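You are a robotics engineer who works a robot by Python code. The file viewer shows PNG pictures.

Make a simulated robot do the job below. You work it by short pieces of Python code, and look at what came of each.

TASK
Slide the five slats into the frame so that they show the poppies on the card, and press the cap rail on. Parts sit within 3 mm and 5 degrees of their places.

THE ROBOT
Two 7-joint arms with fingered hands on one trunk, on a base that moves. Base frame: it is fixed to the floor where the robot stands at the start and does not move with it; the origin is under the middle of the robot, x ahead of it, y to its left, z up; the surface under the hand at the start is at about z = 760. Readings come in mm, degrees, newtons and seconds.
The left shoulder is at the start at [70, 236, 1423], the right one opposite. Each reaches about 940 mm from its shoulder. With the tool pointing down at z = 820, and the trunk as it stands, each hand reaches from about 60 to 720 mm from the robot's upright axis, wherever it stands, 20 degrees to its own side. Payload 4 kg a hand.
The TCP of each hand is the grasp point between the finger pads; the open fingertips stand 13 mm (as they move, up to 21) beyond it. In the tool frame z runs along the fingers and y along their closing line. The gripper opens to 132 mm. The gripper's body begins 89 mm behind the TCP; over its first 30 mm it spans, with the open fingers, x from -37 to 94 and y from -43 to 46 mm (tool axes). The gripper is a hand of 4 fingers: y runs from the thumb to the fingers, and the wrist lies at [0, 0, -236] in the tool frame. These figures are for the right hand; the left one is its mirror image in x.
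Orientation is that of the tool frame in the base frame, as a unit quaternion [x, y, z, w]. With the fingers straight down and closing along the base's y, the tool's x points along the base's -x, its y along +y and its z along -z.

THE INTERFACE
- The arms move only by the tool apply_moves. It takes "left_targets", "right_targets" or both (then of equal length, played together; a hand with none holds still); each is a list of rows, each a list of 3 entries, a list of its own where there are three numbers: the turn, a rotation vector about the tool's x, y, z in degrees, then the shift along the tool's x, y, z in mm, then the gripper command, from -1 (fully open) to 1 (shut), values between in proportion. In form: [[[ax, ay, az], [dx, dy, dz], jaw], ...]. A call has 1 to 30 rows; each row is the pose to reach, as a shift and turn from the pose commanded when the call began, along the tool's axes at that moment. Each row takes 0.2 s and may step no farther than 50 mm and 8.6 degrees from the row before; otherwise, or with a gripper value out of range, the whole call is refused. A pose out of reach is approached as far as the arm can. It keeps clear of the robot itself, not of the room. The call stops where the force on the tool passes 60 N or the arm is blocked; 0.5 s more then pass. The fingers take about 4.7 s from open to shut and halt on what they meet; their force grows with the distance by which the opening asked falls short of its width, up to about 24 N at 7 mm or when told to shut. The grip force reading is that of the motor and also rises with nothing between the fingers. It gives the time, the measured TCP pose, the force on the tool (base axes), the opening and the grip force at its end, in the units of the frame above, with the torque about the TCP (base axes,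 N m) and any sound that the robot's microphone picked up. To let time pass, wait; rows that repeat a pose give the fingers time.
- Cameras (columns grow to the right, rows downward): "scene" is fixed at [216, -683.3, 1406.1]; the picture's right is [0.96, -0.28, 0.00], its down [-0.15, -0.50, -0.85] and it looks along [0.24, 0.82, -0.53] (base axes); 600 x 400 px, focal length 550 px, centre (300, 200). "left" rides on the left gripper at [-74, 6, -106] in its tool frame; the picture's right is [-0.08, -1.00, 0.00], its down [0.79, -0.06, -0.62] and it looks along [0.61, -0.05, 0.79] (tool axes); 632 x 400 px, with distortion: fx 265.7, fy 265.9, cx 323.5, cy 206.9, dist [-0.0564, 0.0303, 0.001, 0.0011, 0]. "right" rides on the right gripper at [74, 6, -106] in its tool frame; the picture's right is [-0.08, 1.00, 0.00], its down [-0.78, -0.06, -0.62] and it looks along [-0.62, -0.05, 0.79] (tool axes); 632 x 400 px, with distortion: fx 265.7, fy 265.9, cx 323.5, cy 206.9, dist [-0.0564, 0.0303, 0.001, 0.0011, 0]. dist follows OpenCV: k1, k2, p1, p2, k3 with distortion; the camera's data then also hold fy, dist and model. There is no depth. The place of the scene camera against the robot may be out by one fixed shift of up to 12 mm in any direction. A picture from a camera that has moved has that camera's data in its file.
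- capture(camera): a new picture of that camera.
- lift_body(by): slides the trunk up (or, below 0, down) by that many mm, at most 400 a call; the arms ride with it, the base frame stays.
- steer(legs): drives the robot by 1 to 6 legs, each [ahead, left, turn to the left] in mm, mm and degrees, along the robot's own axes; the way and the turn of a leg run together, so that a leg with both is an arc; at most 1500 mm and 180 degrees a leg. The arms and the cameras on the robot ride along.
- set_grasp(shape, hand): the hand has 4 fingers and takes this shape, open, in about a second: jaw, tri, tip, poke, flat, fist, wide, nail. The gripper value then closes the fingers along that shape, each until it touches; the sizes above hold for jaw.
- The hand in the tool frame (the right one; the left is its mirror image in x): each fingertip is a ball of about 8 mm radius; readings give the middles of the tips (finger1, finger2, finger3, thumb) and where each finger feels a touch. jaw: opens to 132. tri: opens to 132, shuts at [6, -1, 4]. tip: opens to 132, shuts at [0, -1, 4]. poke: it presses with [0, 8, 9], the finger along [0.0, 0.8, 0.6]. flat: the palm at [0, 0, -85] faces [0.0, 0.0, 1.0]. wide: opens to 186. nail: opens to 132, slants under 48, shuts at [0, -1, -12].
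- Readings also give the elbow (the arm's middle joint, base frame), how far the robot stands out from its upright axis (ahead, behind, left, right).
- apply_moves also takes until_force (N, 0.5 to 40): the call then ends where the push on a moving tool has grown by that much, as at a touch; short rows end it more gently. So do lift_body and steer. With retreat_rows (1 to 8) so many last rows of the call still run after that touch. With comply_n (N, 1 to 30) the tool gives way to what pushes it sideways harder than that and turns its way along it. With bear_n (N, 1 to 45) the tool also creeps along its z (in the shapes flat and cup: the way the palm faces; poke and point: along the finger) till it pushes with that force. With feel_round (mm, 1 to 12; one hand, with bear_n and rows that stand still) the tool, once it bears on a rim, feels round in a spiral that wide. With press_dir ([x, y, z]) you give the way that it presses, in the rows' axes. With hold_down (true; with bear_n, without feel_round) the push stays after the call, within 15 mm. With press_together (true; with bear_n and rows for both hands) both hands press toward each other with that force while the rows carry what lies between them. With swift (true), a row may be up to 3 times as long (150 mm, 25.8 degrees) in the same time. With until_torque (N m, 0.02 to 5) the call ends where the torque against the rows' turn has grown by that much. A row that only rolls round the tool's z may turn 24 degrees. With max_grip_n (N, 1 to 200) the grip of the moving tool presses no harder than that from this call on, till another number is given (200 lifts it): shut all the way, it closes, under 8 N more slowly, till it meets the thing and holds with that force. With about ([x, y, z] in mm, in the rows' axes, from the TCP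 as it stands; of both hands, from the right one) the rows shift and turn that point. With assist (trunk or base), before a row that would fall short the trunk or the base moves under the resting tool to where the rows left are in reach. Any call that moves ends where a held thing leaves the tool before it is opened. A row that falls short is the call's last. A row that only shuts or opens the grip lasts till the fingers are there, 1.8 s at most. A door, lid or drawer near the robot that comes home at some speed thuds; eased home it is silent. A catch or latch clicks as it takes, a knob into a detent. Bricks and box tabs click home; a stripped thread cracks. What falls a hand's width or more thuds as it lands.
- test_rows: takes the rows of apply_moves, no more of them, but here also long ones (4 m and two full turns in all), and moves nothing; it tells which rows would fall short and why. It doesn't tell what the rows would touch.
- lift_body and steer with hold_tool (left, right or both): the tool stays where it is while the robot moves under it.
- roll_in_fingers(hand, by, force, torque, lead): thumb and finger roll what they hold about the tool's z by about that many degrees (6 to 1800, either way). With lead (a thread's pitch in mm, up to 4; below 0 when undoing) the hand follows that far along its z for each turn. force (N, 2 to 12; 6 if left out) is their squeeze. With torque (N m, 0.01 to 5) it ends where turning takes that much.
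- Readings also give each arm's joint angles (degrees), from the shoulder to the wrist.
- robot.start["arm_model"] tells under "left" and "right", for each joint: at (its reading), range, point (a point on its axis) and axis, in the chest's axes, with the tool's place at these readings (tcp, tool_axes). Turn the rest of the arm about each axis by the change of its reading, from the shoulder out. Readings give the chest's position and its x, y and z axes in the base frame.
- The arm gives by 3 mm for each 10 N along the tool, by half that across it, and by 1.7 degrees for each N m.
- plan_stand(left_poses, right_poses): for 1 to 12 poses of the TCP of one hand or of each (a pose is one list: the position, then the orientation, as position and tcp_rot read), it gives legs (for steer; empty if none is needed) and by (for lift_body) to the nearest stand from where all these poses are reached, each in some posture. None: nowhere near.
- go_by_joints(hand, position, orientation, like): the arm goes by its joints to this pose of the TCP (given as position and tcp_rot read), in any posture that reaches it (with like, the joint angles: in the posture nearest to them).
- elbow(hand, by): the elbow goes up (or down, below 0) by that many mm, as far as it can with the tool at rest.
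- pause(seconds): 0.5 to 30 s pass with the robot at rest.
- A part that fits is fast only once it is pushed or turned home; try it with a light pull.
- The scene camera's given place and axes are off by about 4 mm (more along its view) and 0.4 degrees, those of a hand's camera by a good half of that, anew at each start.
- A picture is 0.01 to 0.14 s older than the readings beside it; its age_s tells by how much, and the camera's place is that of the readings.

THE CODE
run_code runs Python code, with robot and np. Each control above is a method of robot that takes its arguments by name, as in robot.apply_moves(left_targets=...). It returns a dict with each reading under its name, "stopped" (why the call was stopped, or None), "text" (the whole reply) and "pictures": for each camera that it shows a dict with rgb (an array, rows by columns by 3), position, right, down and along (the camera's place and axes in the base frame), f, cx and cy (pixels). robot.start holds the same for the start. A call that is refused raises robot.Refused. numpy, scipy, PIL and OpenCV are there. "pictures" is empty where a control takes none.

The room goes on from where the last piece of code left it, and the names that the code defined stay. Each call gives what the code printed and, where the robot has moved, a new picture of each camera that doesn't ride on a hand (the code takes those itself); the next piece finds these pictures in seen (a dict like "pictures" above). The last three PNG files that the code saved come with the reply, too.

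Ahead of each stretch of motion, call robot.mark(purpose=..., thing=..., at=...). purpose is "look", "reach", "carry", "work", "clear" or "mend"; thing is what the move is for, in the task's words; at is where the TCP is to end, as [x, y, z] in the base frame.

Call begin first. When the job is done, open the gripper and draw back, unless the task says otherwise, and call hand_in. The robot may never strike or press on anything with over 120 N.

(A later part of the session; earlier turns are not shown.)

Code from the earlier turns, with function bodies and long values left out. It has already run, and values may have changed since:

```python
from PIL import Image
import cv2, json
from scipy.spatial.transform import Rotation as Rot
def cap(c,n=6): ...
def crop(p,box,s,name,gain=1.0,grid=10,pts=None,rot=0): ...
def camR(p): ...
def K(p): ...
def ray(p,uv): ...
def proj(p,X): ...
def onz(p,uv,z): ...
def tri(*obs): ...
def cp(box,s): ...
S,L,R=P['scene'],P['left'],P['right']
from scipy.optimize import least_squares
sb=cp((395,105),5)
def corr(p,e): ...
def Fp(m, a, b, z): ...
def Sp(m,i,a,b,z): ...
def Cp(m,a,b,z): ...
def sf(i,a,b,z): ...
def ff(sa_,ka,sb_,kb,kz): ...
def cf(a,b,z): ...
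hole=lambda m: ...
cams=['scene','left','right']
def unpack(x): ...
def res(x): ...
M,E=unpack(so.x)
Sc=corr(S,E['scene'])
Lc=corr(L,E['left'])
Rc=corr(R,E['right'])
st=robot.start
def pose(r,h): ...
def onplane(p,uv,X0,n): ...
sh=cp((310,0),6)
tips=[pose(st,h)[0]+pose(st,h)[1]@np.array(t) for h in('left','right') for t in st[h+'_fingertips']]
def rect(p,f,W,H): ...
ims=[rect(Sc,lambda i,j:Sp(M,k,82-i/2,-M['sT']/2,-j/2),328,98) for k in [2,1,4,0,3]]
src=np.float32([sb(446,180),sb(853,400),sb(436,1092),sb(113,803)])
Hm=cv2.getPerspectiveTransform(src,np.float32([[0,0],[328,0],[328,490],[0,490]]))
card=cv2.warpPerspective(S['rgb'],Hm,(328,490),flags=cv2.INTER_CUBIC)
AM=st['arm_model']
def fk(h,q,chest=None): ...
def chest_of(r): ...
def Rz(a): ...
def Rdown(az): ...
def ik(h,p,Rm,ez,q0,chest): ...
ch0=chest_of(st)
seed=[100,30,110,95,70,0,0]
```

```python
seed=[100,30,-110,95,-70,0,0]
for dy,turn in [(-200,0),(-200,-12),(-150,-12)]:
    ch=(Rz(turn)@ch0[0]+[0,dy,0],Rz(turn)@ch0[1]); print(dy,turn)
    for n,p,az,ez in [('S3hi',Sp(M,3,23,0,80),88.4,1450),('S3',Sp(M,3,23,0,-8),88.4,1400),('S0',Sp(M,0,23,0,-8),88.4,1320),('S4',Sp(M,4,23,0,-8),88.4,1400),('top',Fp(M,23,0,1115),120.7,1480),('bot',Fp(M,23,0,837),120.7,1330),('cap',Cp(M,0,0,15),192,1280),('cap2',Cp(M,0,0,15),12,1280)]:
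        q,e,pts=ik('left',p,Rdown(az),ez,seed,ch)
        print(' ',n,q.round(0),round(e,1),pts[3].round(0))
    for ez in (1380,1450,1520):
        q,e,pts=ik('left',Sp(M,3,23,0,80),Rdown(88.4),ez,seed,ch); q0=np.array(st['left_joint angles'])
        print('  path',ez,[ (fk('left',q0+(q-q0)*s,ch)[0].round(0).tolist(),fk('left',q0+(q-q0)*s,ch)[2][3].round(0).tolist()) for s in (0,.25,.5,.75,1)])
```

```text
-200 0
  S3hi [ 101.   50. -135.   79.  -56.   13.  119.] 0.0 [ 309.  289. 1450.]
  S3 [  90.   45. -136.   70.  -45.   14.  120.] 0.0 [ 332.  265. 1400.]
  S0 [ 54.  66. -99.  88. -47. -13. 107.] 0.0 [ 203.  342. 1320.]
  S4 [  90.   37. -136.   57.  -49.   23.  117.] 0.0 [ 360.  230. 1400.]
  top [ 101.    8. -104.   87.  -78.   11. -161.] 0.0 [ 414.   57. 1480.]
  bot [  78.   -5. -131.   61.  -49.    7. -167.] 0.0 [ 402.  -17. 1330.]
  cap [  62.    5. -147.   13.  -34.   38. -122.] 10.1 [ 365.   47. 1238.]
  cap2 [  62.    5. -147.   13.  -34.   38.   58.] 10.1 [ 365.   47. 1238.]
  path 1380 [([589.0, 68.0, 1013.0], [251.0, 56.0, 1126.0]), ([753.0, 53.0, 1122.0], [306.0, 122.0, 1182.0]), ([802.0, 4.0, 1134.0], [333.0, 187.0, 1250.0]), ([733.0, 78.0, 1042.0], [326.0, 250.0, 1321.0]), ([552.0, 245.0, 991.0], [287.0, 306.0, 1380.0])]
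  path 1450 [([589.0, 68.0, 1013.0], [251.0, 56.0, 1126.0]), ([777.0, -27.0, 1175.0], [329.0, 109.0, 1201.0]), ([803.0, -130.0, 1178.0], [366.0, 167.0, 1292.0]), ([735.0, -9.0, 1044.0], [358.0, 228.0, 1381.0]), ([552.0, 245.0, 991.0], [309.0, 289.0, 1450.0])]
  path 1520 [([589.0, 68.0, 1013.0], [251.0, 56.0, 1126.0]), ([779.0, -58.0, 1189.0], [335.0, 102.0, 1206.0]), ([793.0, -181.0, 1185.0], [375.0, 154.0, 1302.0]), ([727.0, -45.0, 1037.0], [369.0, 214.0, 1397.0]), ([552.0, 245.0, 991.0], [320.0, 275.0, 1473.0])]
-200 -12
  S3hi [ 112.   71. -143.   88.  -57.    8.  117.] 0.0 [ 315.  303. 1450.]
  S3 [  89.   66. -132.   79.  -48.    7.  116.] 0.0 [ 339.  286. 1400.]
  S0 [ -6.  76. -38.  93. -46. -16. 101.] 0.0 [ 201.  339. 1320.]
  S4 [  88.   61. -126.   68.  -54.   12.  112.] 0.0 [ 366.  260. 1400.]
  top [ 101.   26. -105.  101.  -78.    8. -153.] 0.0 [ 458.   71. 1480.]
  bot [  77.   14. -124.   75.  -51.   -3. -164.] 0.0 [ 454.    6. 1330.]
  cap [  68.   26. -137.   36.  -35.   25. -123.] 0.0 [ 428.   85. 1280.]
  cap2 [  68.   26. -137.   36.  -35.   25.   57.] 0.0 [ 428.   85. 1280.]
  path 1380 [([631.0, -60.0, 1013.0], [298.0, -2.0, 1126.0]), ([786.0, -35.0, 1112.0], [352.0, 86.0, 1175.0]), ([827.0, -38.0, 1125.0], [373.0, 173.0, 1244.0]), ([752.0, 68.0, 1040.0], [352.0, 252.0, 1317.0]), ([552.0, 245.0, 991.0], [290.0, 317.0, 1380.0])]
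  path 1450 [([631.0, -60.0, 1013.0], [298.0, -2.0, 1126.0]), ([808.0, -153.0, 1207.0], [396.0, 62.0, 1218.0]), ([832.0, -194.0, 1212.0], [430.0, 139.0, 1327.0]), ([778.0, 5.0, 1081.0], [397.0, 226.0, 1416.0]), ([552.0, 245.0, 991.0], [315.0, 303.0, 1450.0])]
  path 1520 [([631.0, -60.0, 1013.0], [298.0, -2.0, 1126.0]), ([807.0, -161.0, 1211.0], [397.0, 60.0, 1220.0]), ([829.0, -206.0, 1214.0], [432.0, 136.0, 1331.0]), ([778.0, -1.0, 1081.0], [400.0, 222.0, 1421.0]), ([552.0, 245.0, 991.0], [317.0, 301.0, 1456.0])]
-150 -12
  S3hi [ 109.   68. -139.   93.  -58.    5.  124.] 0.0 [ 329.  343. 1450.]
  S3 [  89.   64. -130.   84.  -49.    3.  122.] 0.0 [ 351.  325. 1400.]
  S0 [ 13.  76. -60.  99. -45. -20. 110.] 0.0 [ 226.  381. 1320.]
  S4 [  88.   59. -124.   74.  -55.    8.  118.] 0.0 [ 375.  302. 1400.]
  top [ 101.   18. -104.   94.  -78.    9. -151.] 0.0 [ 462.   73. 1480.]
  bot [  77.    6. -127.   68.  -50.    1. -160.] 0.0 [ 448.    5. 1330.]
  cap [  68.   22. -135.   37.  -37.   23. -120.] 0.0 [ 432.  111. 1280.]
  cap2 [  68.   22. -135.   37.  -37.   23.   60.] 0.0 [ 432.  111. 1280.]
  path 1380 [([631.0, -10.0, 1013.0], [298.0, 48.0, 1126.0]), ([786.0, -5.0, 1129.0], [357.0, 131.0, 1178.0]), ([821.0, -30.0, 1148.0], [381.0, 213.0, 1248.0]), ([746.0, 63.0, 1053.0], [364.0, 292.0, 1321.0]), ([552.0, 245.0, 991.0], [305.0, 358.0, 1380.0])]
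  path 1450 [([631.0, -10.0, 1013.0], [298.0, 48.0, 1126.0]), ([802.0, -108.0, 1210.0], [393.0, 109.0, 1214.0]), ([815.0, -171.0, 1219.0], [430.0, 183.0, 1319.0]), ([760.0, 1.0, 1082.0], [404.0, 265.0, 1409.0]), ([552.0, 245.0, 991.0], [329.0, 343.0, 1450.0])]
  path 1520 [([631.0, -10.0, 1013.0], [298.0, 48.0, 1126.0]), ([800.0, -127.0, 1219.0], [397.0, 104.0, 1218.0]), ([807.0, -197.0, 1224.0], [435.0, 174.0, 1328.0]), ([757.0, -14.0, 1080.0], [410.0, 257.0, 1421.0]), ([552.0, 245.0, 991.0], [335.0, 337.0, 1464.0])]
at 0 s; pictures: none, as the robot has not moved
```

```python
seed=[100,30,-110,95,-70,0,0]
HP=np.array([[x,y,13] for x in(-32,32) for y in(-85,85)]+[[-95,6,-121],[52,0,-120],[0,0,-236]])
def wallclear(X):
    n1=np.array([-0.205,0.979,0]); n2=np.array([0.982,0.189,0])
    return min((-(X-[176,369,0])@n1).min(),(-(X-[770,445,0])@n2).min())
for dy,turn in [(-200,-12),(-200,-6)]:
    ch=(Rz(turn)@ch0[0]+[0,dy,0],Rz(turn)@ch0[1]); print(dy,turn)
    for n,p,az,ez in [('S3',Sp(M,3,-23,0,-8),268.4,1350),('S0',Sp(M,0,-23,0,-8),268.4,1280),('S4',Sp(M,4,-23,0,-8),268.4,1380),('top',Fp(M,-23,0,1115),300.7,1480),('bot',Fp(M,-23,0,837),300.7,1300),('cap2',Cp(M,0,0,15),12,1250)]:
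        q,e,pts=ik('left',p,Rdown(az),ez,seed,ch)
        print(' ',n,q.round(0),round(e,1),pts[3].round(0))
    q0,e,pts=ik('left',np.array([589,268,1013]),Rdown(180),1100,st['left_joint angles'],ch); print(' start',q0.round(0),e,pts[3])
    for tx,tz in [(552,990),(500,990),(450,980)]:
      for ez in (1300,1340,1380):
        q,e,pts=ik('left',np.array([tx,200,tz]),Rdown(268.4),ez,seed,ch)
        tr=[fk('left',q0+(q-q0)*s,ch) for s in np.linspace(0,1,21)]
        print('  path',tx,ez,q.round(0),round(e,1),'wall',round(min(wallclear(t[0]+HP@t[1].T) for t in tr)),'zmin',round(min((t[0]+HP@t[1].T)[:,2].min() for t in tr)),[t[0].round(0).tolist() for t in tr[5:20:5]],pts[3].round(0))
```

```text
-200 -12
  S3 [ 62.  68. -91.  81. -62.  -6. -68.] 0.0 [ 320.  291. 1350.]
  S0 [-13.  68. -24.  97. -55. -25. -79.] 0.0 [ 180.  328. 1280.]
  S4 [  80.   61. -110.   72.  -61.    4.  -67.] 0.0 [ 364.  260. 1380.]
  top [ 101.   18. -105.   90.  -78.   10.   24.] 0.0 [ 462.   27. 1480.]
  bot [  71.    9. -113.   61.  -58.   -4.    7.] 0.0 [ 441.  -25. 1300.]
  cap2 [  60.   24. -108.   22.  -52.   15.   32.] 0.0 [ 416.   69. 1250.]
 start [  23.   18.   36.   85.   -0. -114.   62.] 0.006409881236095316 [ 288.23  107.56 1133.51]
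  path 552 1300 [ 45.  70. -52.  87. -84. -14. -68.] 0.0 wall -66 zmin 974 [[751.0, 275.0, 1140.0], [823.0, 175.0, 1179.0], [754.0, 125.0, 1083.0]] [ 294.  305. 1338.]
  path 552 1340 [ 45.  71. -53.  87. -84. -13. -68.] 0.0 wall -67 zmin 975 [[752.0, 273.0, 1142.0], [824.0, 172.0, 1182.0], [755.0, 123.0, 1084.0]] [ 294.  306. 1340.]
  path 552 1380 [ 69.  73. -85.  90. -75.  -6. -65.] 0.0 wall -80 zmin 977 [[793.0, 227.0, 1194.0], [859.0, 88.0, 1245.0], [777.0, 70.0, 1113.0]] [ 304.  309. 1380.]
  path 500 1300 [ 24.  75. -33.  99. -84. -15. -64.] 0.0 wall -41 zmin 972 [[719.0, 312.0, 1131.0], [784.0, 226.0, 1170.0], [711.0, 154.0, 1078.0]] [ 252.  327. 1338.]
  path 500 1340 [ 24.  75. -34. 100. -84. -14. -64.] 0.0 wall -42 zmin 972 [[721.0, 311.0, 1133.0], [786.0, 224.0, 1172.0], [712.0, 153.0, 1079.0]] [ 252.  327. 1340.]
  path 500 1380 [ 53.  80. -70. 101. -75.  -9. -61.] 0.0 wall -65 zmin 977 [[770.0, 261.0, 1192.0], [832.0, 132.0, 1244.0], [742.0, 93.0, 1112.0]] [ 263.  331. 1380.]
  path 450 1300 [ -6.  75.  -5. 108. -84. -18. -62.] 0.0 wall 3 zmin 961 [[668.0, 357.0, 1099.0], [721.0, 300.0, 1133.0], [655.0, 206.0, 1055.0]] [ 209.  340. 1328.]
  path 450 1340 [ -5.  77.  -8. 109. -82. -16. -62.] 0.0 wall -1 zmin 961 [[672.0, 357.0, 1105.0], [727.0, 296.0, 1140.0], [659.0, 202.0, 1059.0]] [ 212.  342. 1340.]
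  path 450 1380 [ 12.  84. -32. 110. -73. -12. -59.] 0.0 wall -28 zmin 961 [[708.0, 332.0, 1143.0], [770.0, 241.0, 1185.0], [686.0, 157.0, 1077.0]] [ 225.  346. 1380.]
-200 -6
  S3 [  71.   58. -100.   77.  -62.   -4.  -67.] 0.0 [ 318.  285. 1350.]
  S0 [ 14.  68. -52.  95. -55. -24. -76.] 0.0 [ 184.  333. 1280.]
  S4 [  83.   50. -114.   66.  -61.    7.  -66.] 0.0 [ 360.  249. 1380.]
  top [ 101.    9. -106.   83.  -78.   12.   20.] 0.0 [ 439.   19. 1480.]
  bot [  71.   -1. -117.   52.  -58.    1.    5.] 0.0 [ 413.  -41. 1300.]
  cap2 [  64.   12. -147.   20.  -31.   37.   62.] 0.0 [ 396.   55. 1250.]
 start [  27.   16.   28.   81.   -0. -112.   64.] 0.009090204991593964 [ 279.76  117.79 1142.43]
  path 552 1300 [ 59.  62. -66.  82. -84. -13. -69.] 0.0 wall -61 zmin 975 [[752.0, 262.0, 1141.0], [819.0, 162.0, 1179.0], [748.0, 121.0, 1083.0]] [ 293.  302. 1338.]
  path 552 1340 [ 60.  62. -67.  82. -84. -13. -69.] 0.0 wall -62 zmin 976 [[753.0, 261.0, 1143.0], [820.0, 159.0, 1181.0], [749.0, 119.0, 1084.0]] [ 293.  302. 1340.]
  path 552 1380 [ 76.  64. -93.  85. -75.  -5. -65.] 0.0 wall -72 zmin 977 [[785.0, 226.0, 1185.0], [847.0, 92.0, 1231.0], [766.0, 74.0, 1105.0]] [ 302.  305. 1380.]
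  path 500 1300 [ 49.  69. -59.  95. -84. -14. -64.] 0.0 wall -47 zmin 975 [[738.0, 284.0, 1151.0], [798.0, 186.0, 1193.0], [717.0, 132.0, 1091.0]] [ 252.  327. 1338.]
  path 500 1340 [ 50.  69. -60.  95. -84. -14. -64.] 0.0 wall -47 zmin 975 [[739.0, 283.0, 1153.0], [799.0, 183.0, 1195.0], [718.0, 131.0, 1092.0]] [ 252.  327. 1340.]
  path 500 1380 [ 72.  71. -88.  97. -75.  -8. -61.] 0.0 wall -61 zmin 977 [[775.0, 244.0, 1202.0], [830.0, 112.0, 1253.0], [738.0, 87.0, 1117.0]] [ 263.  330. 1380.]
  path 450 1300 [ 30.  73. -41. 105. -84. -17. -61.] 0.0 wall -22 zmin 963 [[707.0, 316.0, 1133.0], [759.0, 233.0, 1170.0], [675.0, 161.0, 1073.0]] [ 211.  343. 1328.]
  path 450 1340 [ 35.  74. -49. 105. -82. -16. -61.] 0.0 wall -28 zmin 964 [[717.0, 309.0, 1145.0], [770.0, 217.0, 1185.0], [682.0, 149.0, 1080.0]] [ 214.  345. 1340.]
  path 450 1380 [ 64.  77. -84. 107. -73. -11. -58.] 0.0 wall -48 zmin 967 [[762.0, 261.0, 1207.0], [811.0, 133.0, 1256.0], [709.0, 100.0, 1112.0]] [ 226.  348. 1380.]
at 0 s; pictures: none, as the robot has not moved
```

```python
cardP=np.array([np.array([634.5,31.1,764])+a*np.array([38.7,-196.7,0])+b*np.array([123,23.3,273.5]) for a in np.linspace(0,1,11) for b in np.linspace(0,1,16)])
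rackP=np.array([Sp(M,i,a,0,0) for i in range(5) for a in np.linspace(-82,82,9)])
postP=np.array([Fp(M,s*90,0,z) for s in(-1,1) for z in np.linspace(800,1063,14)])
OBS=np.vstack([cardP,rackP,postP])
from scipy.spatial import cKDTree
kd=cKDTree(OBS)
def pathinfo(q0,q,ch,n=15):
    tr=[fk('left',q0+(q-q0)*s,ch) for s in np.linspace(0,1,n)]
    X=[t[0]+HP@t[1].T for t in tr]
    a,b=tr[0][0],tr[-1][0]
    dev=max(np.linalg.norm(t[0]-(a+(b-a)*np.clip((t[0]-a)@(b-a)/((b-a)@(b-a)),0,1))) for t in tr)
    return min(wallclear(x) for x in X),min(kd.query(x)[0].min() for x in X[1:]),min(wallclear(t[2][3:4]) for t in tr)-50,dev,tr
ch=(ch0[0]+[45,-250,0],ch0[1])
qh,e,pts=ik('left',np.array([589,268,1013]),Rdown(180),1100,st['left_joint angles'],ch); print(qh.round(0))
goal=Sp(M,3,-23,0,75)
from scipy.optimize import minimize
rg=np.array(AM['left']['range'])
for name,q0 in [('hold',qh),('ride',np.array(st['left_joint angles']))]:
    def cost(q):
        w,o,el,dev,tr=pathinfo(q0,q,ch,9); t,Rt,pts=tr[-1]
        ang=np.degrees(Rot.from_matrix(Rt.T@Rdown(268.4)).magnitude())
        Lp=sum(np.linalg.norm(tr[i+1][0]-tr[i][0]) for i in range(8))
        h=lambda v:max(0,v)**2
        return Lp+np.linalg.norm(t-goal)+ang*1.5+h(80-w)+h(50-o)+h(30-el)+h(dev-170)+h(-72-q[4])*5+h(-35-q[5])*5+h(1320-pts[3][2])
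    s=minimize(cost,[40,70,-60,90,-70,-30,-60],bounds=rg,method='L-BFGS-B',options=dict(maxiter=60))
    w,o,el,dev,tr=pathinfo(q0,s.x,ch); print(name,s.fun,s.x.round(0),w,o,el,dev,'\n',np.array([t[0] for t in tr[::2]]).round(0),tr[-1][1],tr[-1][2][3])
```

```text
[  28.   15.   27.   81.   -0. -112.   59.]
hold 7763.58402047455 [ 29.  73. -62.  90. -70. -42. -61.] 2.6189040754908217 24.089828377045308 9.065759876984721 144.50471734815244 
 [[ 589.  268. 1013.]
 [ 639.  310. 1059.]
 [ 683.  319. 1089.]
 [ 708.  305. 1087.]
 [ 698.  289. 1046.]
 [ 641.  290.  980.]
 [ 533.  319.  917.]
 [ 380.  367.  887.]] [[ 0.22 -0.97 -0.09]
 [-0.84 -0.24  0.48]
 [-0.49 -0.03 -0.87]] [ 188.73  311.33 1320.59]
ride 3245.070630156254 [ 15.  73. -46.  98. -45. -42. -74.] 44.417790310247206 17.748263820327224 4.180551409352994 131.0127114407858 
 [[ 634.   18. 1013.]
 [ 662.   88. 1015.]
 [ 683.  138. 1019.]
 [ 692.  170. 1014.]
 [ 681.  192.  993.]
 [ 646.  216.  959.]
 [ 581.  249.  920.]
 [ 487.  295.  891.]] [[ 0.26 -0.92  0.28]
 [-0.93 -0.16  0.34]
 [-0.27 -0.35 -0.9 ]] [ 167.71  311.92 1310.2 ]
at 0 s; pictures: none, as the robot has not moved
```

```python
def fk_ok(p,Rm,ez,q0): return ik('left',np.array(p,float),Rm,ez,q0,ch)
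qg,e,pts=fk_ok(Sp(M,3,-23,-10,90),Rdown(268.4),1410,seed); print(qg.round(0),e,pts[3])
for p1 in [(540,220,1040),(500,220,1040),(540,260,1020)]:
  for tilt in (45,60):
   for taz in (20,45,70):
    R1=Rot.from_rotvec(np.radians(tilt)*np.array([np.sin(np.radians(taz)),-np.cos(np.radians(taz)),0])).as_matrix()@Rdown(200)
    q1,e,pts=fk_ok(p1,R1,1000,qh)
    w,o,el,dev,tr=pathinfo(q1,qg,ch)
    print(p1,tilt,taz,q1.round(0),round(e,1),'wall %d obs %d elb %d dev %d'%(w,o,el,dev),tr[7][0].round(0),pts[3].round(0))
```

```text
[  89.   65. -108.   90.  -70.   -1.  -66.] 1.1368683772161603e-12 [ 290.42  287.75 1410.  ]
(540, 220, 1040) 45 20 [ -2.  -3.  45. 122. -54. -69. 123.] 0.0 wall 72 obs 41 elb 53 dev 477 [ 705. -197. 1199.] [ 127.   -7. 1076.]
(540, 220, 1040) 45 45 [  2.   1.   6. 119.  76. -64.  20.] 0.0 wall 36 obs 5 elb 53 dev 567 [ 788. -209. 1317.] [ 160.   -2. 1078.]
(540, 220, 1040) 45 70 [  10.   14.   15.  108.  -83. -115.  171.] 0.0 wall 68 obs 51 elb 53 dev 281 [ 705.   -8. 1080.] [ 202.   78. 1099.]
(540, 220, 1040) 60 20 [-12. -10.  41. 123. -29. -46. 100.] 0.0 wall 82 obs 40 elb 53 dev 548 [ 677. -281. 1215.] [  69.  -51. 1080.]
(540, 220, 1040) 60 45 [-11.  -2.   6. 120.  49. -44.  48.] 0.0 wall 90 obs 22 elb 53 dev 564 [ 718. -288. 1224.] [  81.  -20. 1077.]
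(540, 220, 1040) 60 70 [  13.   50.  -32.  111.  -34. -109.  172.] 0.1 wall 99 obs 15 elb 53 dev 136 [654. 124. 989.] [ 196.  240. 1199.]
(500, 220, 1040) 45 20 [ 33. -23.  60. 125.  84. -81. -43.] 4.1 wall 21 obs 40 elb 53 dev 776 [ 749.  -89. 1709.] [ 308. -124. 1155.]
(500, 220, 1040) 45 45 [ -8.  43. -22. 125.  84. -80.  62.] 0.5 wall 63 obs 8 elb 53 dev 330 [ 743.  -36. 1114.] [ 106.  214. 1160.]
(500, 220, 1040) 45 70 [   4.   11.   20.  116.  -84. -115.  168.] 0.0 wall 92 obs 38 elb 53 dev 299 [ 689.  -43. 1081.] [ 167.   62. 1088.]
(500, 220, 1040) 60 20 [-13. -15.  49. 127. -39. -44. 103.] 0.0 wall 101 obs 47 elb 53 dev 560 [ 658. -293. 1236.] [  57.  -78. 1086.]
(500, 220, 1040) 60 45 [-18.  -3.   8. 126.  46. -43.  49.] 0.0 wall 117 obs 12 elb 53 dev 568 [ 686. -308. 1213.] [  39.  -29. 1084.]
(500, 220, 1040) 60 70 [   6.   53.  -31.  118.  -30. -110.  172.] 0.2 wall 125 obs 18 elb 53 dev 122 [630. 119. 977.] [ 167.  256. 1208.]
(540, 260, 1020) 45 20 [  0.  -1.  50. 116. -54. -65. 118.] 0.0 wall 46 obs 37 elb 53 dev 469 [ 729. -171. 1212.] [ 138.    4. 1076.]
(540, 260, 1020) 45 45 [ -1.   1.  16. 116.  52. -65.  38.] 0.0 wall 30 obs 13 elb 53 dev 550 [ 790. -205. 1281.] [ 139.   -1. 1076.]
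(540, 260, 1020) 45 70 [   6.   29.    7.  106.  -70. -102.  172.] 0.1 wall 74 obs 24 elb 53 dev 209 [ 682.   51. 1033.] [ 177.  161. 1128.]
(540, 260, 1020) 60 20 [ -7.  -8.  49. 116. -36. -43. 101.] 0.0 wall 55 obs 43 elb 53 dev 530 [ 705. -246. 1230.] [  92.  -38. 1077.]
(540, 260, 1020) 60 45 [-10.  -4.  16. 116.  34. -43.  55.] 0.0 wall 65 obs 20 elb 53 dev 560 [ 733. -275. 1228.] [  82.  -26. 1077.]
(540, 260, 1020) 60 70 [  14.   56.  -38.  108.  -28. -101.  172.] 0.2 wall 98 obs 13 elb 53 dev 113 [644. 159. 976.] [ 191.  265. 1228.]
at 0 s; pictures: none, as the robot has not moved
```

```python
def show(r,hs=('left',)):
    print('t',r['time'],'stopped',r['stopped'])
    for h in hs:
        p,Rm=pose(r,h)
        print(h,p,'az %.2f'%(np.degrees(np.arctan2(Rm[1,0],Rm[0,0]))%360),'z',Rm[:,2].round(4).tolist(),'F',r[h+'_wrist_force'],'M',r[h+'_moment'],'w',r[h+'_gripper_width'],'g',r[h+'_finger_force'])
        print('   q',r[h+'_joint angles'],'elbow',r[h+'_elbow'],'tips',r[h+'_fingertips'])
    known=set(robot.start.keys())
    ex={k:v for k,v in r.items() if k not in known}
    if ex: print('   ',ex)
robot.mark(purpose='reach',thing='slats',at=[593,267,1010])
r=robot.steer(legs=[[45,-270,0]],hold_tool='left')
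print(r['text'])
V1={c:cap(c,12) for c in cams}
for c in cams: V1[c]['cam']=c
crop(V1['left'],(0,0,632,400),2,'a.png',1.3,grid=50);crop(V1['right'],(0,0,632,400),2,'b.png',1.3,grid=50)
```

```text
time: 5.8
left_position: [592.4, 270.9, 1010.0]
left_tcp_rot: [0.001, 1.0, 0.0, 0.0]
left_wrist_force: [0.1, 0.2, 0.5]
left_moment: [0.03, -0.04, 0.0]
left_gripper_width: 131.6
left_finger_force: 0.1
left_shape: jaw
left_fingertips: [[-24.0, 74.0, 5.2], [-0.4, 74.6, 5.3], [22.7, 73.5, 4.9], [-0.9, -75.2, 3.8]]
left_joint angles: [28.4, 17.2, 27.3, 78.3, 2.3, -111.1, 55.9]
left_elbow: [291.7, 85.8, 1147.3]
right_position: [583.9, -412.7, 1111.5]
right_tcp_rot: [0.001, 1.0, 0.0, -0.001]
right_wrist_force: [0.4, -0.6, 0.3]
right_moment: [0.03, 0.0, 0.01]
right_gripper_width: 131.8
right_finger_force: 0.2
right_shape: jaw
right_fingertips: [[22.9, 74.5, 4.8], [-0.3, 74.2, 5.2], [-22.5, 74.0, 5.1], [0.2, -75.5, 4.1]]
right_joint angles: [107.4, 27.7, -114.7, 98.7, -71.5, 12.6, 69.7]
right_elbow: [422.7, -641.1, 1507.9]
trunk travel left (down, up): [-903.0, 37.0]
robot x, y, heading: [45.9, -264.2, -0.1]
stands out: [647.0, 288.0, 621.0, 448.0]
chest position: [49.6, -264.7, 1423.7]
chest axes: [[1.0, -0.0014, -0.0036], [0.0014, 1.0, -0.0008], [0.0036, 0.0008, 1.0]]
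at 6 s; pictures: scene, a.png, b.png
```

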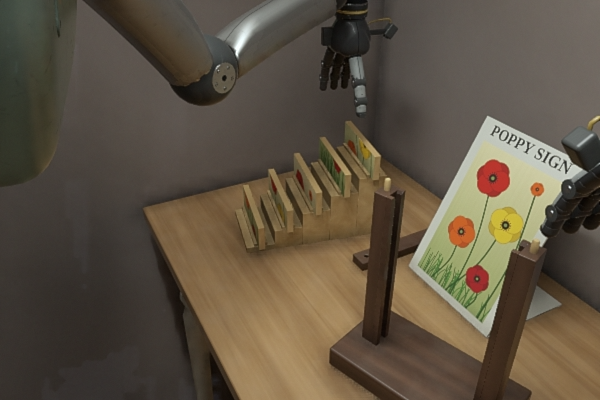

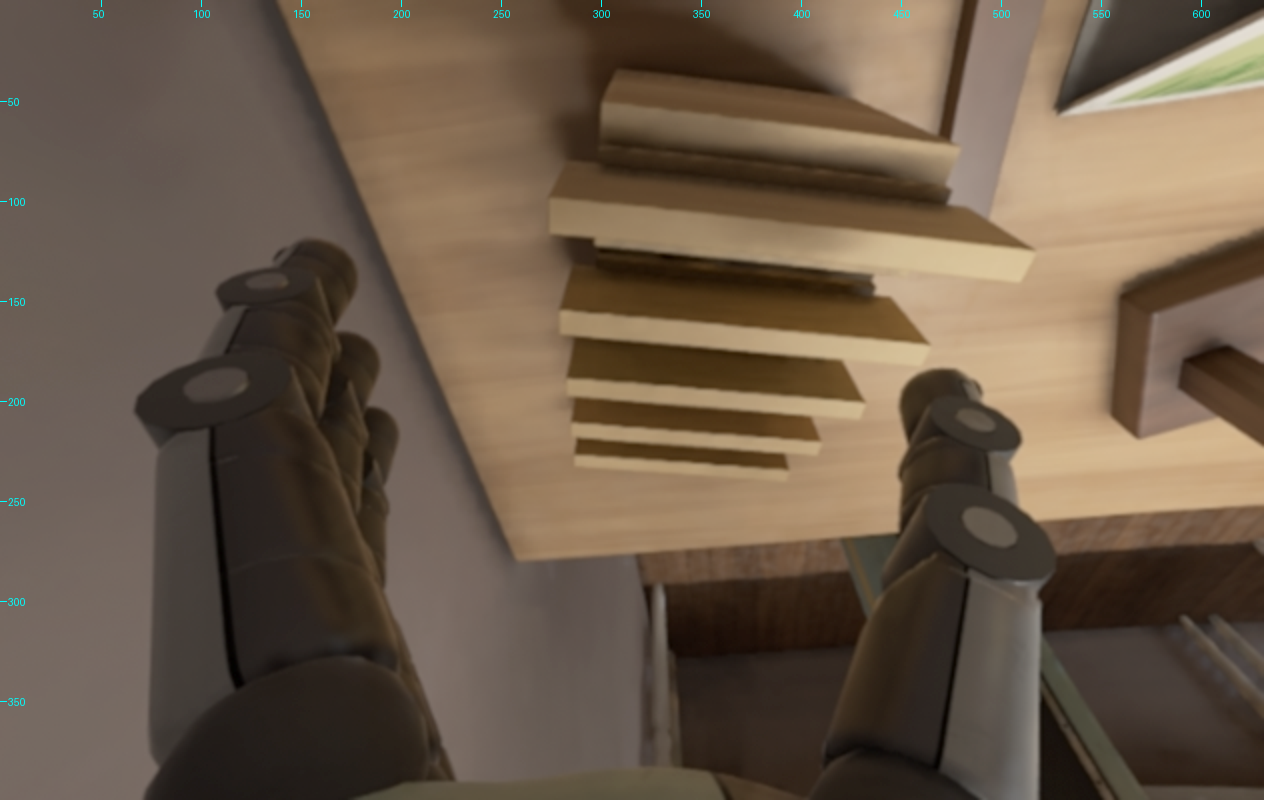

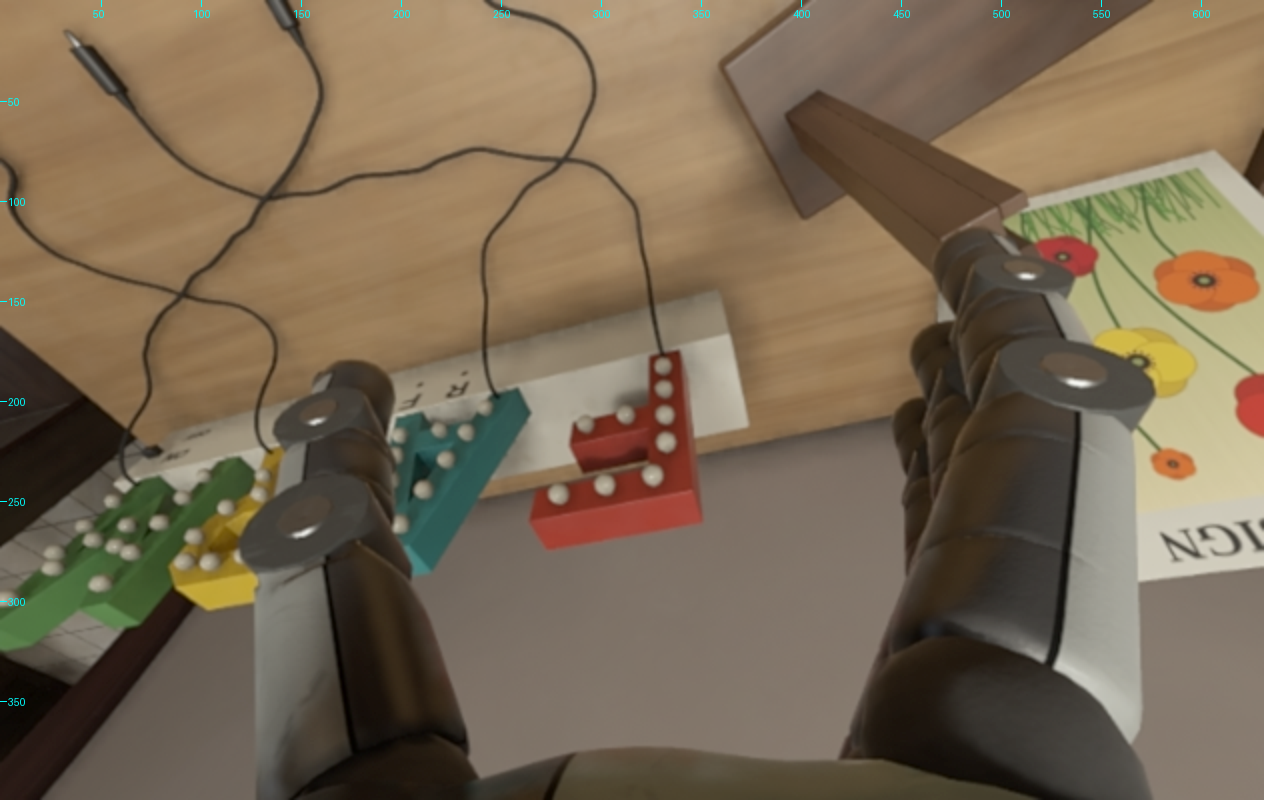

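```python
last=r
def rows_from(p0,R0,poses):
    out=[]
    for p,Rm,j in poses:
        out.append([np.degrees(Rot.from_matrix(R0.T@Rm).as_rotvec()).tolist(),(R0.T@(np.array(p)-p0)).tolist(),float(j)])
    return out
def tiltR(t,taz): return Rot.from_rotvec(np.radians(t)*np.array([np.sin(np.radians(taz)),-np.cos(np.radians(taz)),0])).as_matrix()
def jaw(w): return 1-2*w/132.
def ease(n,k=3):
    v=np.minimum(1,np.minimum(np.arange(1,n+1),np.arange(n,0,-1))/(k+.0)); return np.cumsum(v)/v.sum()
ch=chest_of(last)
pl,Rl=pose(last,'left');pr,Rr=pose(last,'right')
pT=np.array([655,230,1035.])
Rp=tiltR(38,128)@Rdown(308); campos=np.array([M['fx'],M['fy'],1165])-330*np.array([np.cos(np.radians(128)),np.sin(np.radians(128)),0])
pP=campos-Rp@np.array([74,6,-106]); print(pP)
ss=ease(30)
PL=[(pl+(pT-pl)*s,tiltR(40*s,27)@Rdown(180-190*s),jaw(34)) for s in ss]
PR=[(pr+(pP-pr)*s,tiltR(38*s,128)@Rdown(180+128*s),-1) for s in ss]
rl=rows_from(pl,Rl,PL);rr=rows_from(pr,Rr,PR)
t=robot.test_rows(left_targets=rl,right_targets=rr); print(t['text'])
q=np.array(last['left_joint angles'])
def ikmin(h,p,Rm,q0,chest):
    rg=np.array(AM[h]['range'])
    def f(q):
        t,Rt,pts=fk(h,q,chest)
        return np.r_[t-p,np.degrees(Rot.from_matrix(Rt.T@Rm).as_rotvec())*5,(q-q0)*.05]
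    s=least_squares(f,np.clip(q0,rg[:,0]+.1,rg[:,1]-.1),bounds=(rg[:,0],rg[:,1]))
    return s.x,np.abs(s.fun[:6]).max(),fk(h,s.x,chest)[2]
for i,(p,Rm,_) in enumerate(PL):
    q,e,pts=ikmin('left',p,Rm,q,ch)
    if i%5==4: print(q.round(0),round(e,1),pts[3].round(0))
for ez in np.arange(pts[3][2]+5,1420,12):
    q,e,pts=ik('left',p,Rm,ez,q,ch); print(q.round(0),round(e,1),pts[3].round(0))
q=np.array(last['right_joint angles'])
for i,(p,Rm,_) in enumerate(PR):
    q,e,pts=ikmin('right',p,Rm,q,ch)
    if i%10==9: print('R',q.round(0),round(e,1),pts[3].round(0))
```

```text
[ 668.48 -378.48 1127.03]
left hand would fall short: row 28 (row 28: the arm would meet the robot's body; short by 0.0 mm and 13.0 degrees; another posture of the arm reaches the last pose; with assist the robot looks for a place from which the rows are in reach)
left fingertips at the last pose, as now bent (base frame): [[633.0, 168.0, 992.0], [652.0, 162.0, 1003.0], [671.0, 156.0, 1015.0], [659.0, 299.0, 1062.0]]
right fingertips at the last pose, as now bent (base frame): [[618.0, -436.0, 1110.0], [607.0, -422.0, 1124.0], [596.0, -408.0, 1138.0], [725.0, -331.0, 1125.0]]
[  27.   14.   31.   82.   -9. -107.   37.] 0.0 [ 292.   70. 1140.]
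[  26.   10.   35.   87.  -23. -102.   14.] 0.0 [ 285.   51. 1131.]
[ 24.   9.  38.  91. -39. -97.  -6.] 0.0 [ 277.   41. 1123.]
[ 21.  11.  36.  93. -53. -89. -23.] 0.0 [ 260.   53. 1118.]
[ 14.  22.  24.  95. -59. -76. -36.] 0.0 [ 222.  111. 1123.]
[  9.  36.   9.  99. -50. -65. -50.] 0.0 [ 189.  177. 1153.]
[  9.  37.   8.  98. -51. -64. -48.] 0.0 [ 189.  183. 1158.]
[ 10.  40.   5.  98. -52. -63. -43.] 0.0 [ 189.  197. 1170.]
[ 10.  43.   2.  98. -53. -61. -39.] 0.0 [ 190.  210. 1182.]
[ 11.  46.  -1.  98. -53. -59. -35.] 0.0 [ 191.  221. 1194.]
[ 12.  49.  -5.  98. -53. -58. -32.] 0.0 [ 193.  231. 1206.]
[ 13.  52.  -8.  98. -53. -56. -28.] 0.0 [ 194.  240. 1218.]
[ 14.  54. -12.  98. -53. -54. -25.] 0.0 [ 196.  249. 1230.]
[ 16.  57. -15.  98. -52. -53. -23.] 0.0 [ 199.  256. 1242.]
[ 18.  59. -19.  98. -52. -52. -20.] 0.0 [ 201.  262. 1254.]
[ 20.  61. -24.  98. -51. -50. -17.] 0.0 [ 204.  268. 1266.]
[ 23.  63. -29.  99. -50. -49. -15.] 0.0 [ 208.  273. 1278.]
[ 27.  65. -34.  99. -49. -48. -13.] 0.0 [ 211.  278. 1290.]
[ 30.  67. -40.  99. -48. -46. -10.] 0.0 [ 215.  282. 1302.]
[ 35.  68. -46.  99. -48. -45.  -8.] 0.0 [ 219.  285. 1314.]
[ 40.  70. -53.  99. -47. -44.  -6.] 0.0 [ 223.  287. 1326.]
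[ 47.  71. -61.  99. -45. -43.  -4.] 0.0 [ 228.  289. 1338.]
[ 53.  71. -70.  99. -44. -42.  -1.] 0.0 [ 232.  290. 1350.]
[ 61.  72. -79.  99. -43. -41.   1.] 0.0 [ 238.  291. 1362.]
[ 68.  72. -89. 100. -42. -39.   3.] 0.0 [ 243.  291. 1374.]
[ 76.  72. -98. 100. -41. -38.   5.] 0.0 [ 249.  290. 1386.]
[  83.   71. -107.  100.  -39.  -37.    7.] 0.0 [ 255.  289. 1398.]
[  90.   70. -116.  100.  -38.  -36.   10.] 0.0 [ 261.  287. 1410.]
R [ 108.   25. -121.   85.  -64.   30.   19.] 0.0 [ 429. -624. 1509.]
R [ 108.   18. -133.   68.  -51.   54.  -29.] 0.0 [ 441. -588. 1507.]
R [ 103.   13. -144.   52.  -30.   76.  -60.] 0.0 [ 454. -558. 1477.]
at 6 s; pictures: scene
```

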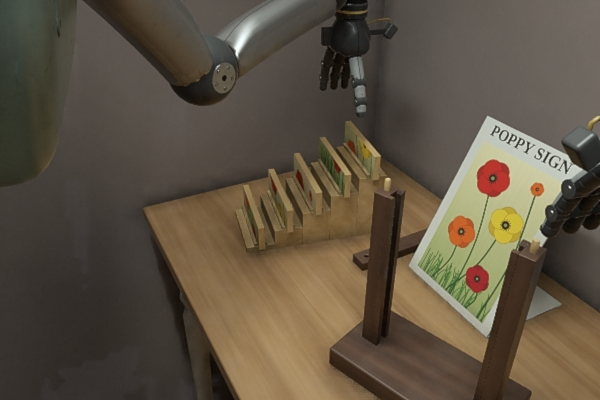

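```python
hov=Sp(M,3,-23,0,75)
tail=[(Sp(M,3,-23,0,-8),Rdown(268.4),0),(Sp(M,3,-23,0,80),Rdown(268.4),0),(np.array([560,0,1125.]),Rdown(285),0),(Fp(M,-23,0,1120),Rdown(300.7),0),(Fp(M,-23,0,837),Rdown(300.7),0)]
def variant(tilt,taz,roll,n=16,bulge=(70,0,35)):
    return [(pl+(hov-pl)*s+np.array(bulge)*np.sin(np.pi*s)*tilt/40,tiltR(tilt*np.sin(np.pi*s),taz)@Rdown(180+roll*s),0) for s in np.arange(1,n+1)/n]
for tilt,taz,roll in [(0,0,88.4),(0,0,-271.6),(30,27,-271.6),(30,0,-271.6),(40,10,-271.6),(40,-15,-271.6),(45,-35,-271.6),(40,0,88.4),(40,50,88.4)]:
    t=robot.test_rows(left_targets=rows_from(pl,Rl,variant(tilt,taz,roll)+tail)); print(tilt,taz,roll,t['text'].split('\n')[0])
print({k:v for k,v in t.items() if k!='text'})
```

```text
0 0 88.4 left hand would fall short: row 19, 20, 21 (row 19: joint 6 at its end (1 is at the shoulder); short by 234.0 mm and 16.0 degrees; another posture of the arm reaches the last pose; with assist the robot looks for a place from which the rows are in reach)
0 0 -271.6 left hand would fall short: row 11, 12, 13, 19, 20, 21 (row 11: joint 6, 7 at its end (1 is at the shoulder); short by 2.0 mm and 37.0 degrees; another posture of the arm reaches the last pose; with assist the robot looks for a place from which the rows are in reach)
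30 27 -271.6 left hand would fall short: row 19, 20, 21 (row 19: joint 6 at its end (1 is at the shoulder); short by 227.0 mm and 16.0 degrees; another posture of the arm reaches the last pose; with assist the robot looks for a place from which the rows are in reach)
30 0 -271.6 left hand would fall short: row 19, 20, 21 (row 19: joint 6 at its end (1 is at the shoulder); short by 227.0 mm and 16.0 degrees; another posture of the arm reaches the last pose; with assist the robot looks for a place from which the rows are in reach)
40 10 -271.6 left hand would fall short: row 19, 20, 21 (row 19: joint 6 at its end (1 is at the shoulder); short by 227.0 mm and 16.0 degrees; another posture of the arm reaches the last pose; with assist the robot looks for a place from which the rows are in reach)
40 -15 -271.6 left hand would fall short: row 19, 20, 21 (row 19: joint 6 at its end (1 is at the shoulder); short by 227.0 mm and 16.0 degrees; another posture of the arm reaches the last pose; with assist the robot looks for a place from which the rows are in reach)
45 -35 -271.6 left hand would fall short: row 19, 20, 21 (row 19: joint 6 at its end (1 is at the shoulder); short by 227.0 mm and 16.0 degrees; another posture of the arm reaches the last pose; with assist the robot looks for a place from which the rows are in reach)
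40 0 88.4 left hand would fall short: row 19, 20, 21 (row 19: joint 6 at its end (1 is at the shoulder); short by 234.0 mm and 16.0 degrees; another posture of the arm reaches the last pose; with assist the robot looks for a place from which the rows are in reach)
40 50 88.4 left hand would fall short: row 19, 20, 21 (row 19: joint 6 at its end (1 is at the shoulder); short by 234.0 mm and 16.0 degrees; another posture of the arm reaches the last pose; with assist the robot looks for a place from which the rows are in reach)
{'stopped': None, 'left hand would fall short': 'row 19, 20, 21 (row 19: joint 6 at its end (1 is at the shoulder); short by 234.0 mm and 16.0 degrees; another posture of the arm reaches the last pose; with assist the robot looks for a place from which the rows are in reach)', 'left fingertips at the last pose, as now bent (base frame)': [[471.0, -259.0, 833.0], [483.0, -279.0, 833.0], [494.0, -299.0, 833.0], [612.0, -202.0, 834.0]], 'pictures': {}}
at 6 s; pictures: scene
```

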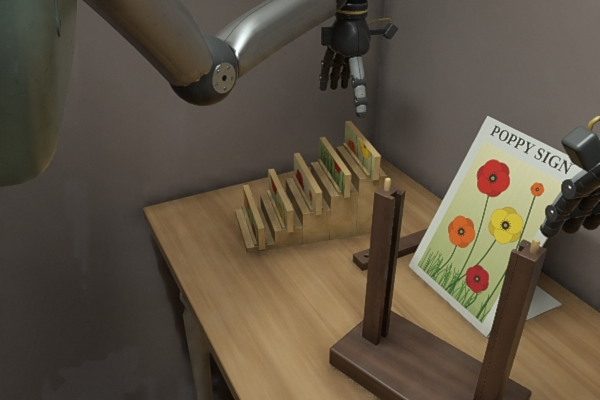

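```python
for tilt,taz,pT in [(38,15,(660,220,1030)),(38,5,(660,210,1030)),(35,15,(670,220,1020)),(35,20,(670,230,1020))]:
    pT=np.array(pT,float)
    PL=[(pl+(pT-pl)*s,tiltR(tilt*s,taz)@Rdown(180-190*s),jaw(34)) for s in ss]
    t=robot.test_rows(left_targets=rows_from(pl,Rl,PL),right_targets=rr); print(tilt,taz,t['text'].split('\n')[0])
    q=np.array(last['left_joint angles'])
    for i,(p,Rm,_) in enumerate(PL): q,e,pts=ikmin('left',p,Rm,q,ch)
    print(q.round(0),round(e,1),pts[3].round(0))
    for ez in (1125,1135,1150,1180,1220):
        q2,e,pts=ik('left',p,Rm,ez,q,ch); print('   ',q2.round(0),round(e,1),pts[3].round(0))
```

```text
38 15 every row is in reach
[ 12.  23.  24.  95. -59. -66. -60.] 0.0 [ 210.  118. 1123.]
    [ 12.  24.  23.  95. -59. -65. -58.] 0.0 [ 209.  123. 1125.]
    [ 12.  28.  19.  95. -60. -62. -53.] 0.0 [ 204.  144. 1135.]
    [ 11.  34.  14.  95. -60. -58. -46.] 0.0 [ 199.  170. 1150.]
    [ 11.  43.   6.  95. -59. -52. -36.] 0.0 [ 193.  207. 1180.]
    [ 13.  52.  -6.  96. -55. -46. -27.] 0.0 [ 192.  243. 1220.]
38 5 every row is in reach
[ 18.  12.  38.  93. -68. -70. -68.] 0.0 [ 244.   64. 1114.]
    [ 15.  22.  28.  92. -69. -61. -54.] 0.0 [ 221.  115. 1125.]
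    [ 13.  27.  23.  93. -68. -57. -49.] 0.0 [ 211.  140. 1135.]
    [ 12.  33.  17.  93. -66. -53. -43.] 0.0 [ 202.  168. 1150.]
    [ 10.  42.   8.  94. -62. -46. -34.] 0.0 [ 191.  208. 1180.]
    [ 11.  52.  -3.  95. -56. -39. -26.] 0.0 [ 187.  244. 1220.]
35 15 every row is in reach
[ 16.  24.  22.  90. -61. -67. -58.] 0.0 [ 228.  124. 1132.]
    [ 16.  21.  25.  90. -59. -69. -64.] 0.0 [ 231.  107. 1125.]
    [ 16.  26.  20.  90. -61. -66. -56.] 0.0 [ 226.  131. 1135.]
    [ 15.  32.  14.  90. -62. -61. -48.] 0.0 [ 221.  159. 1150.]
    [ 15.  41.   4.  90. -62. -54. -37.] 0.0 [ 215.  199. 1180.]
    [ 18.  51.  -9.  90. -59. -46. -27.] 0.0 [ 214.  236. 1220.]
35 20 every row is in reach
[ 15.  29.  17.  90. -58. -66. -55.] 0.0 [ 223.  144. 1142.]
    [ 16.  22.  23.  91. -53. -71. -68.] 0.0 [ 228.  110. 1125.]
    [ 15.  26.  19.  90. -57. -68. -60.] 0.0 [ 225.  132. 1135.]
    [ 15.  32.  14.  90. -59. -64. -51.] 0.0 [ 221.  158. 1150.]
    [ 16.  41.   4.  89. -60. -57. -39.] 0.0 [ 217.  198. 1180.]
    [ 19.  50.  -9.  90. -58. -49. -28.] 0.0 [ 217.  234. 1220.]
at 6 s; pictures: scene
```

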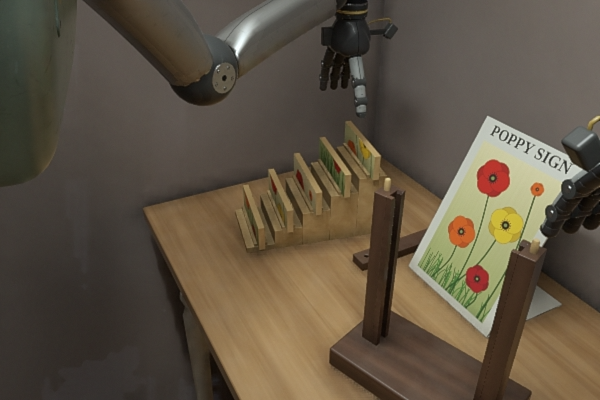

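```python
pT=np.array([670,220,1025.])
PL=[(pl+(pT-pl)*s,tiltR(35*s,15)@Rdown(180-190*s),jaw(32)) for s in ss]
robot.mark(purpose='reach',thing='bottom slat (grass)',at=pT.tolist())
last=robot.apply_moves(left_targets=rows_from(pl,Rl,PL),right_targets=rr); show(last,('left','right'))
def views(n=10,cs=None):
    V={c:cap(c,n if c!='scene' else 3) for c in (cs or cams)}
    for c in V:
        V[c]['cam']=c; V[c]['hand']=pose(last,'left'); V[c]['tips']=np.array(last['left_fingertips'])
    return V
def full(V,g=1.3):
    crop(V['left'],(0,0,632,400),2,'a.png',g,grid=50)
    if 'right' in V: crop(V['right'],(0,0,632,400),2,'b.png',g,grid=50)
V2=views(); full(V2)
```

```text
t 13.0 stopped None
left [ 667.6  218.3 1026.7] az 345.57 z [0.5546, 0.1518, -0.8182] F [-0.2, 1.0, 0.2] M [0.02, -0.01, -0.03] w 31.8 g 0.0
   q [16.3, 22.9, 24.1, 91.9, -64.9, -68.7, -56.3] elbow [230.8, 117.8, 1130.2] tips [[-23.2, 24.6, 5.6], [0.1, 23.8, 5.0], [23.2, 24.5, 5.2], [0.5, -25.4, 3.7]]
right [ 669.2 -378.6 1128.6] az 308.17 z [-0.382, 0.4818, -0.7886] F [0.2, -0.4, 0.2] M [-0.01, 0.06, -0.01] w 131.8 g 0.0
   q [103.6, 12.8, -142.3, 52.9, -33.9, 75.6, -63.3] elbow [451.3, -561.3, 1480.3] tips [[22.9, 74.5, 4.8], [-0.3, 74.2, 5.2], [-22.5, 74.0, 5.1], [0.2, -75.5, 4.1]]
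    {"left joints allow a turn about the tool's z of": [160.0, -360.0], "right joints allow a turn about the tool's z of": [270.0, -120.0]}
at 13 s; pictures: scene, a.png, b.png
```

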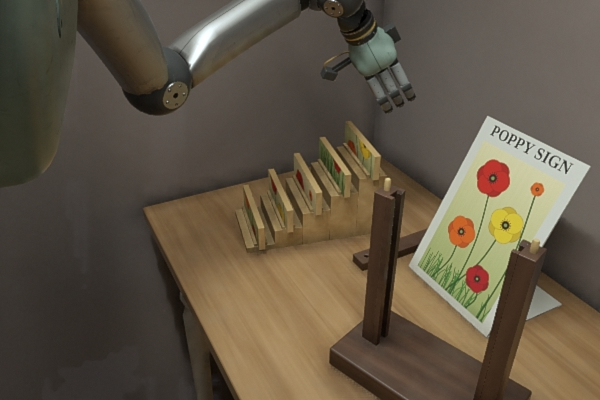

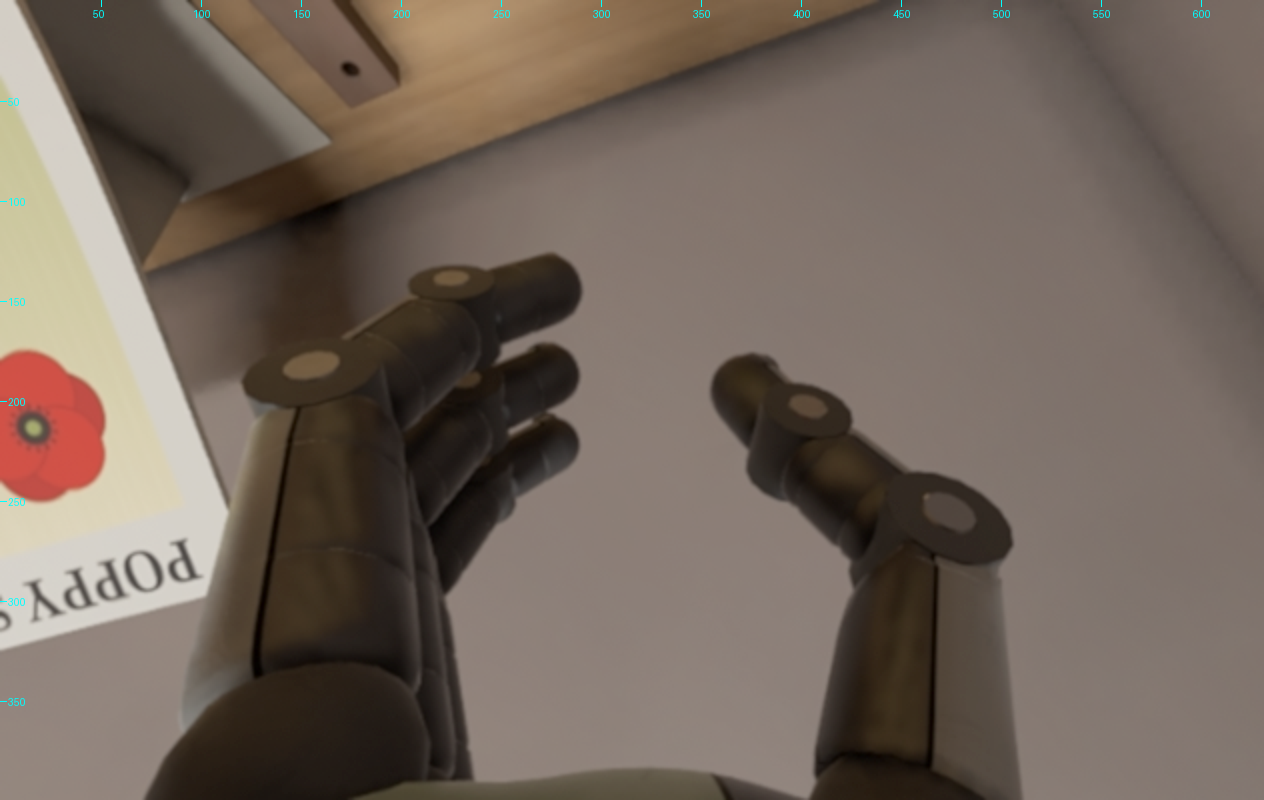

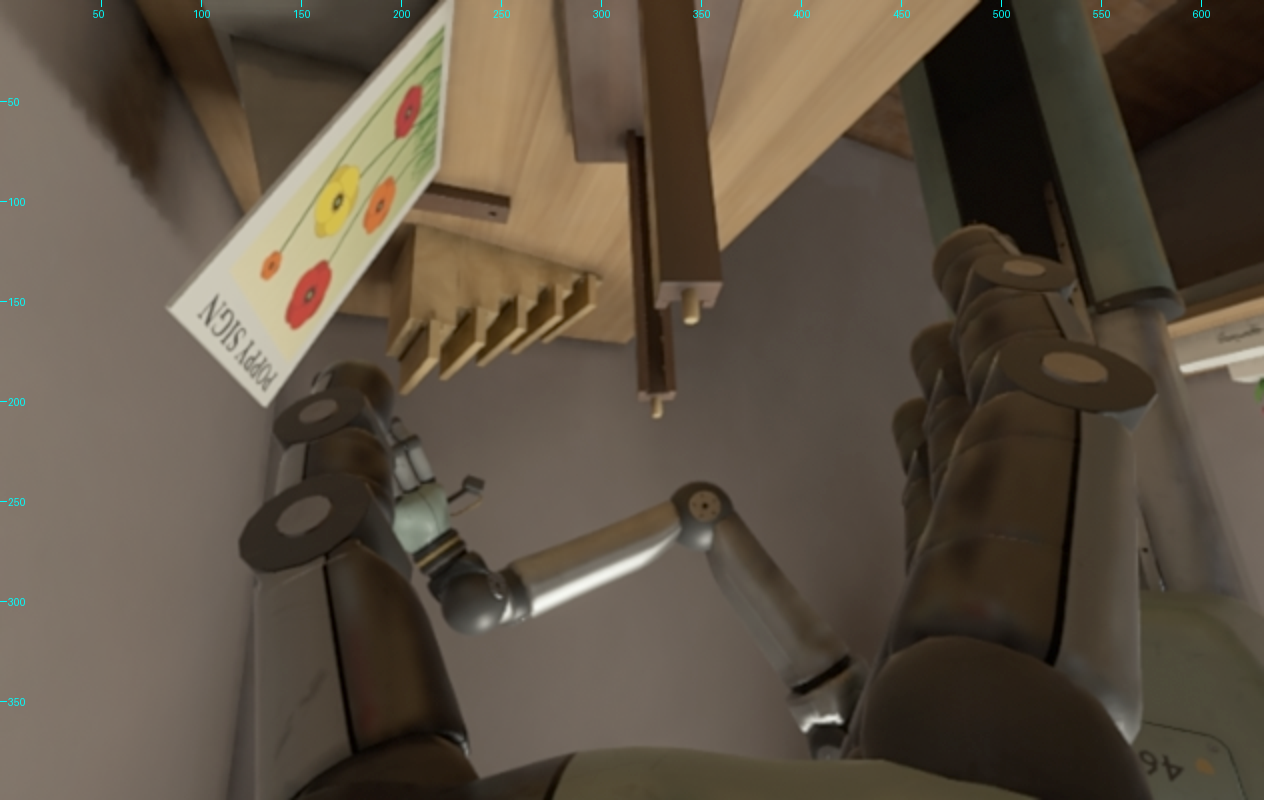

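```python
pc=corr(V2['left'],E['left']); p_,R_=pose(last,'left')
f2=cp((0,0),2)
def intool(pc,uv,x,hand):
    p_,R_=hand; return ((onplane(pc,uv,p_+R_[:,0]*x,R_[:,0])-p_)@R_).round(1)
for n,uv,x in [('th dist disc',(808,406),-11),('th dist outer',(852,420),-11),('th mid disc',(949,511),-12),('th mid outer',(1012,540),-12),('th tip',(748,390),0),
               ('f dist disc',(451,278),-33),('f dist outer',(409,284),-33),('f mid disc',(311,365),-34),('f mid outer',(243,385),-34),('f tip',(548,288),-23)]:
    print(n,intool(pc,f2(*uv),x,(p_,R_)))
crop(V2['left'],(110,0,230,90),9,'a.png',1.5)
crop(V2['right'],(290,120,390,220),10,'b.png',1.6)
crop(V2['left'],(230,110,430,260),6,'c.png',1.6,pts=proj(pc,p_+V2['left']['tips']@R_.T))
```

```text
th dist disc [-11.  -34.9 -15.1]
th dist outer [-11.  -43.4 -19.1]
th mid disc [-12.  -52.3 -44.8]
th mid outer [-12.  -60.4 -50.7]
th tip [ -0.  -27.2   5.7]
f dist disc [-33.   38.4 -11.3]
f dist outer [-33.  45. -15.]
f mid disc [-34.   47.9 -44.6]
f mid outer [-34.   54.  -50.1]
f tip [-23.   23.4   8.6]
at 13 s; pictures: a.png, b.png, c.png
```

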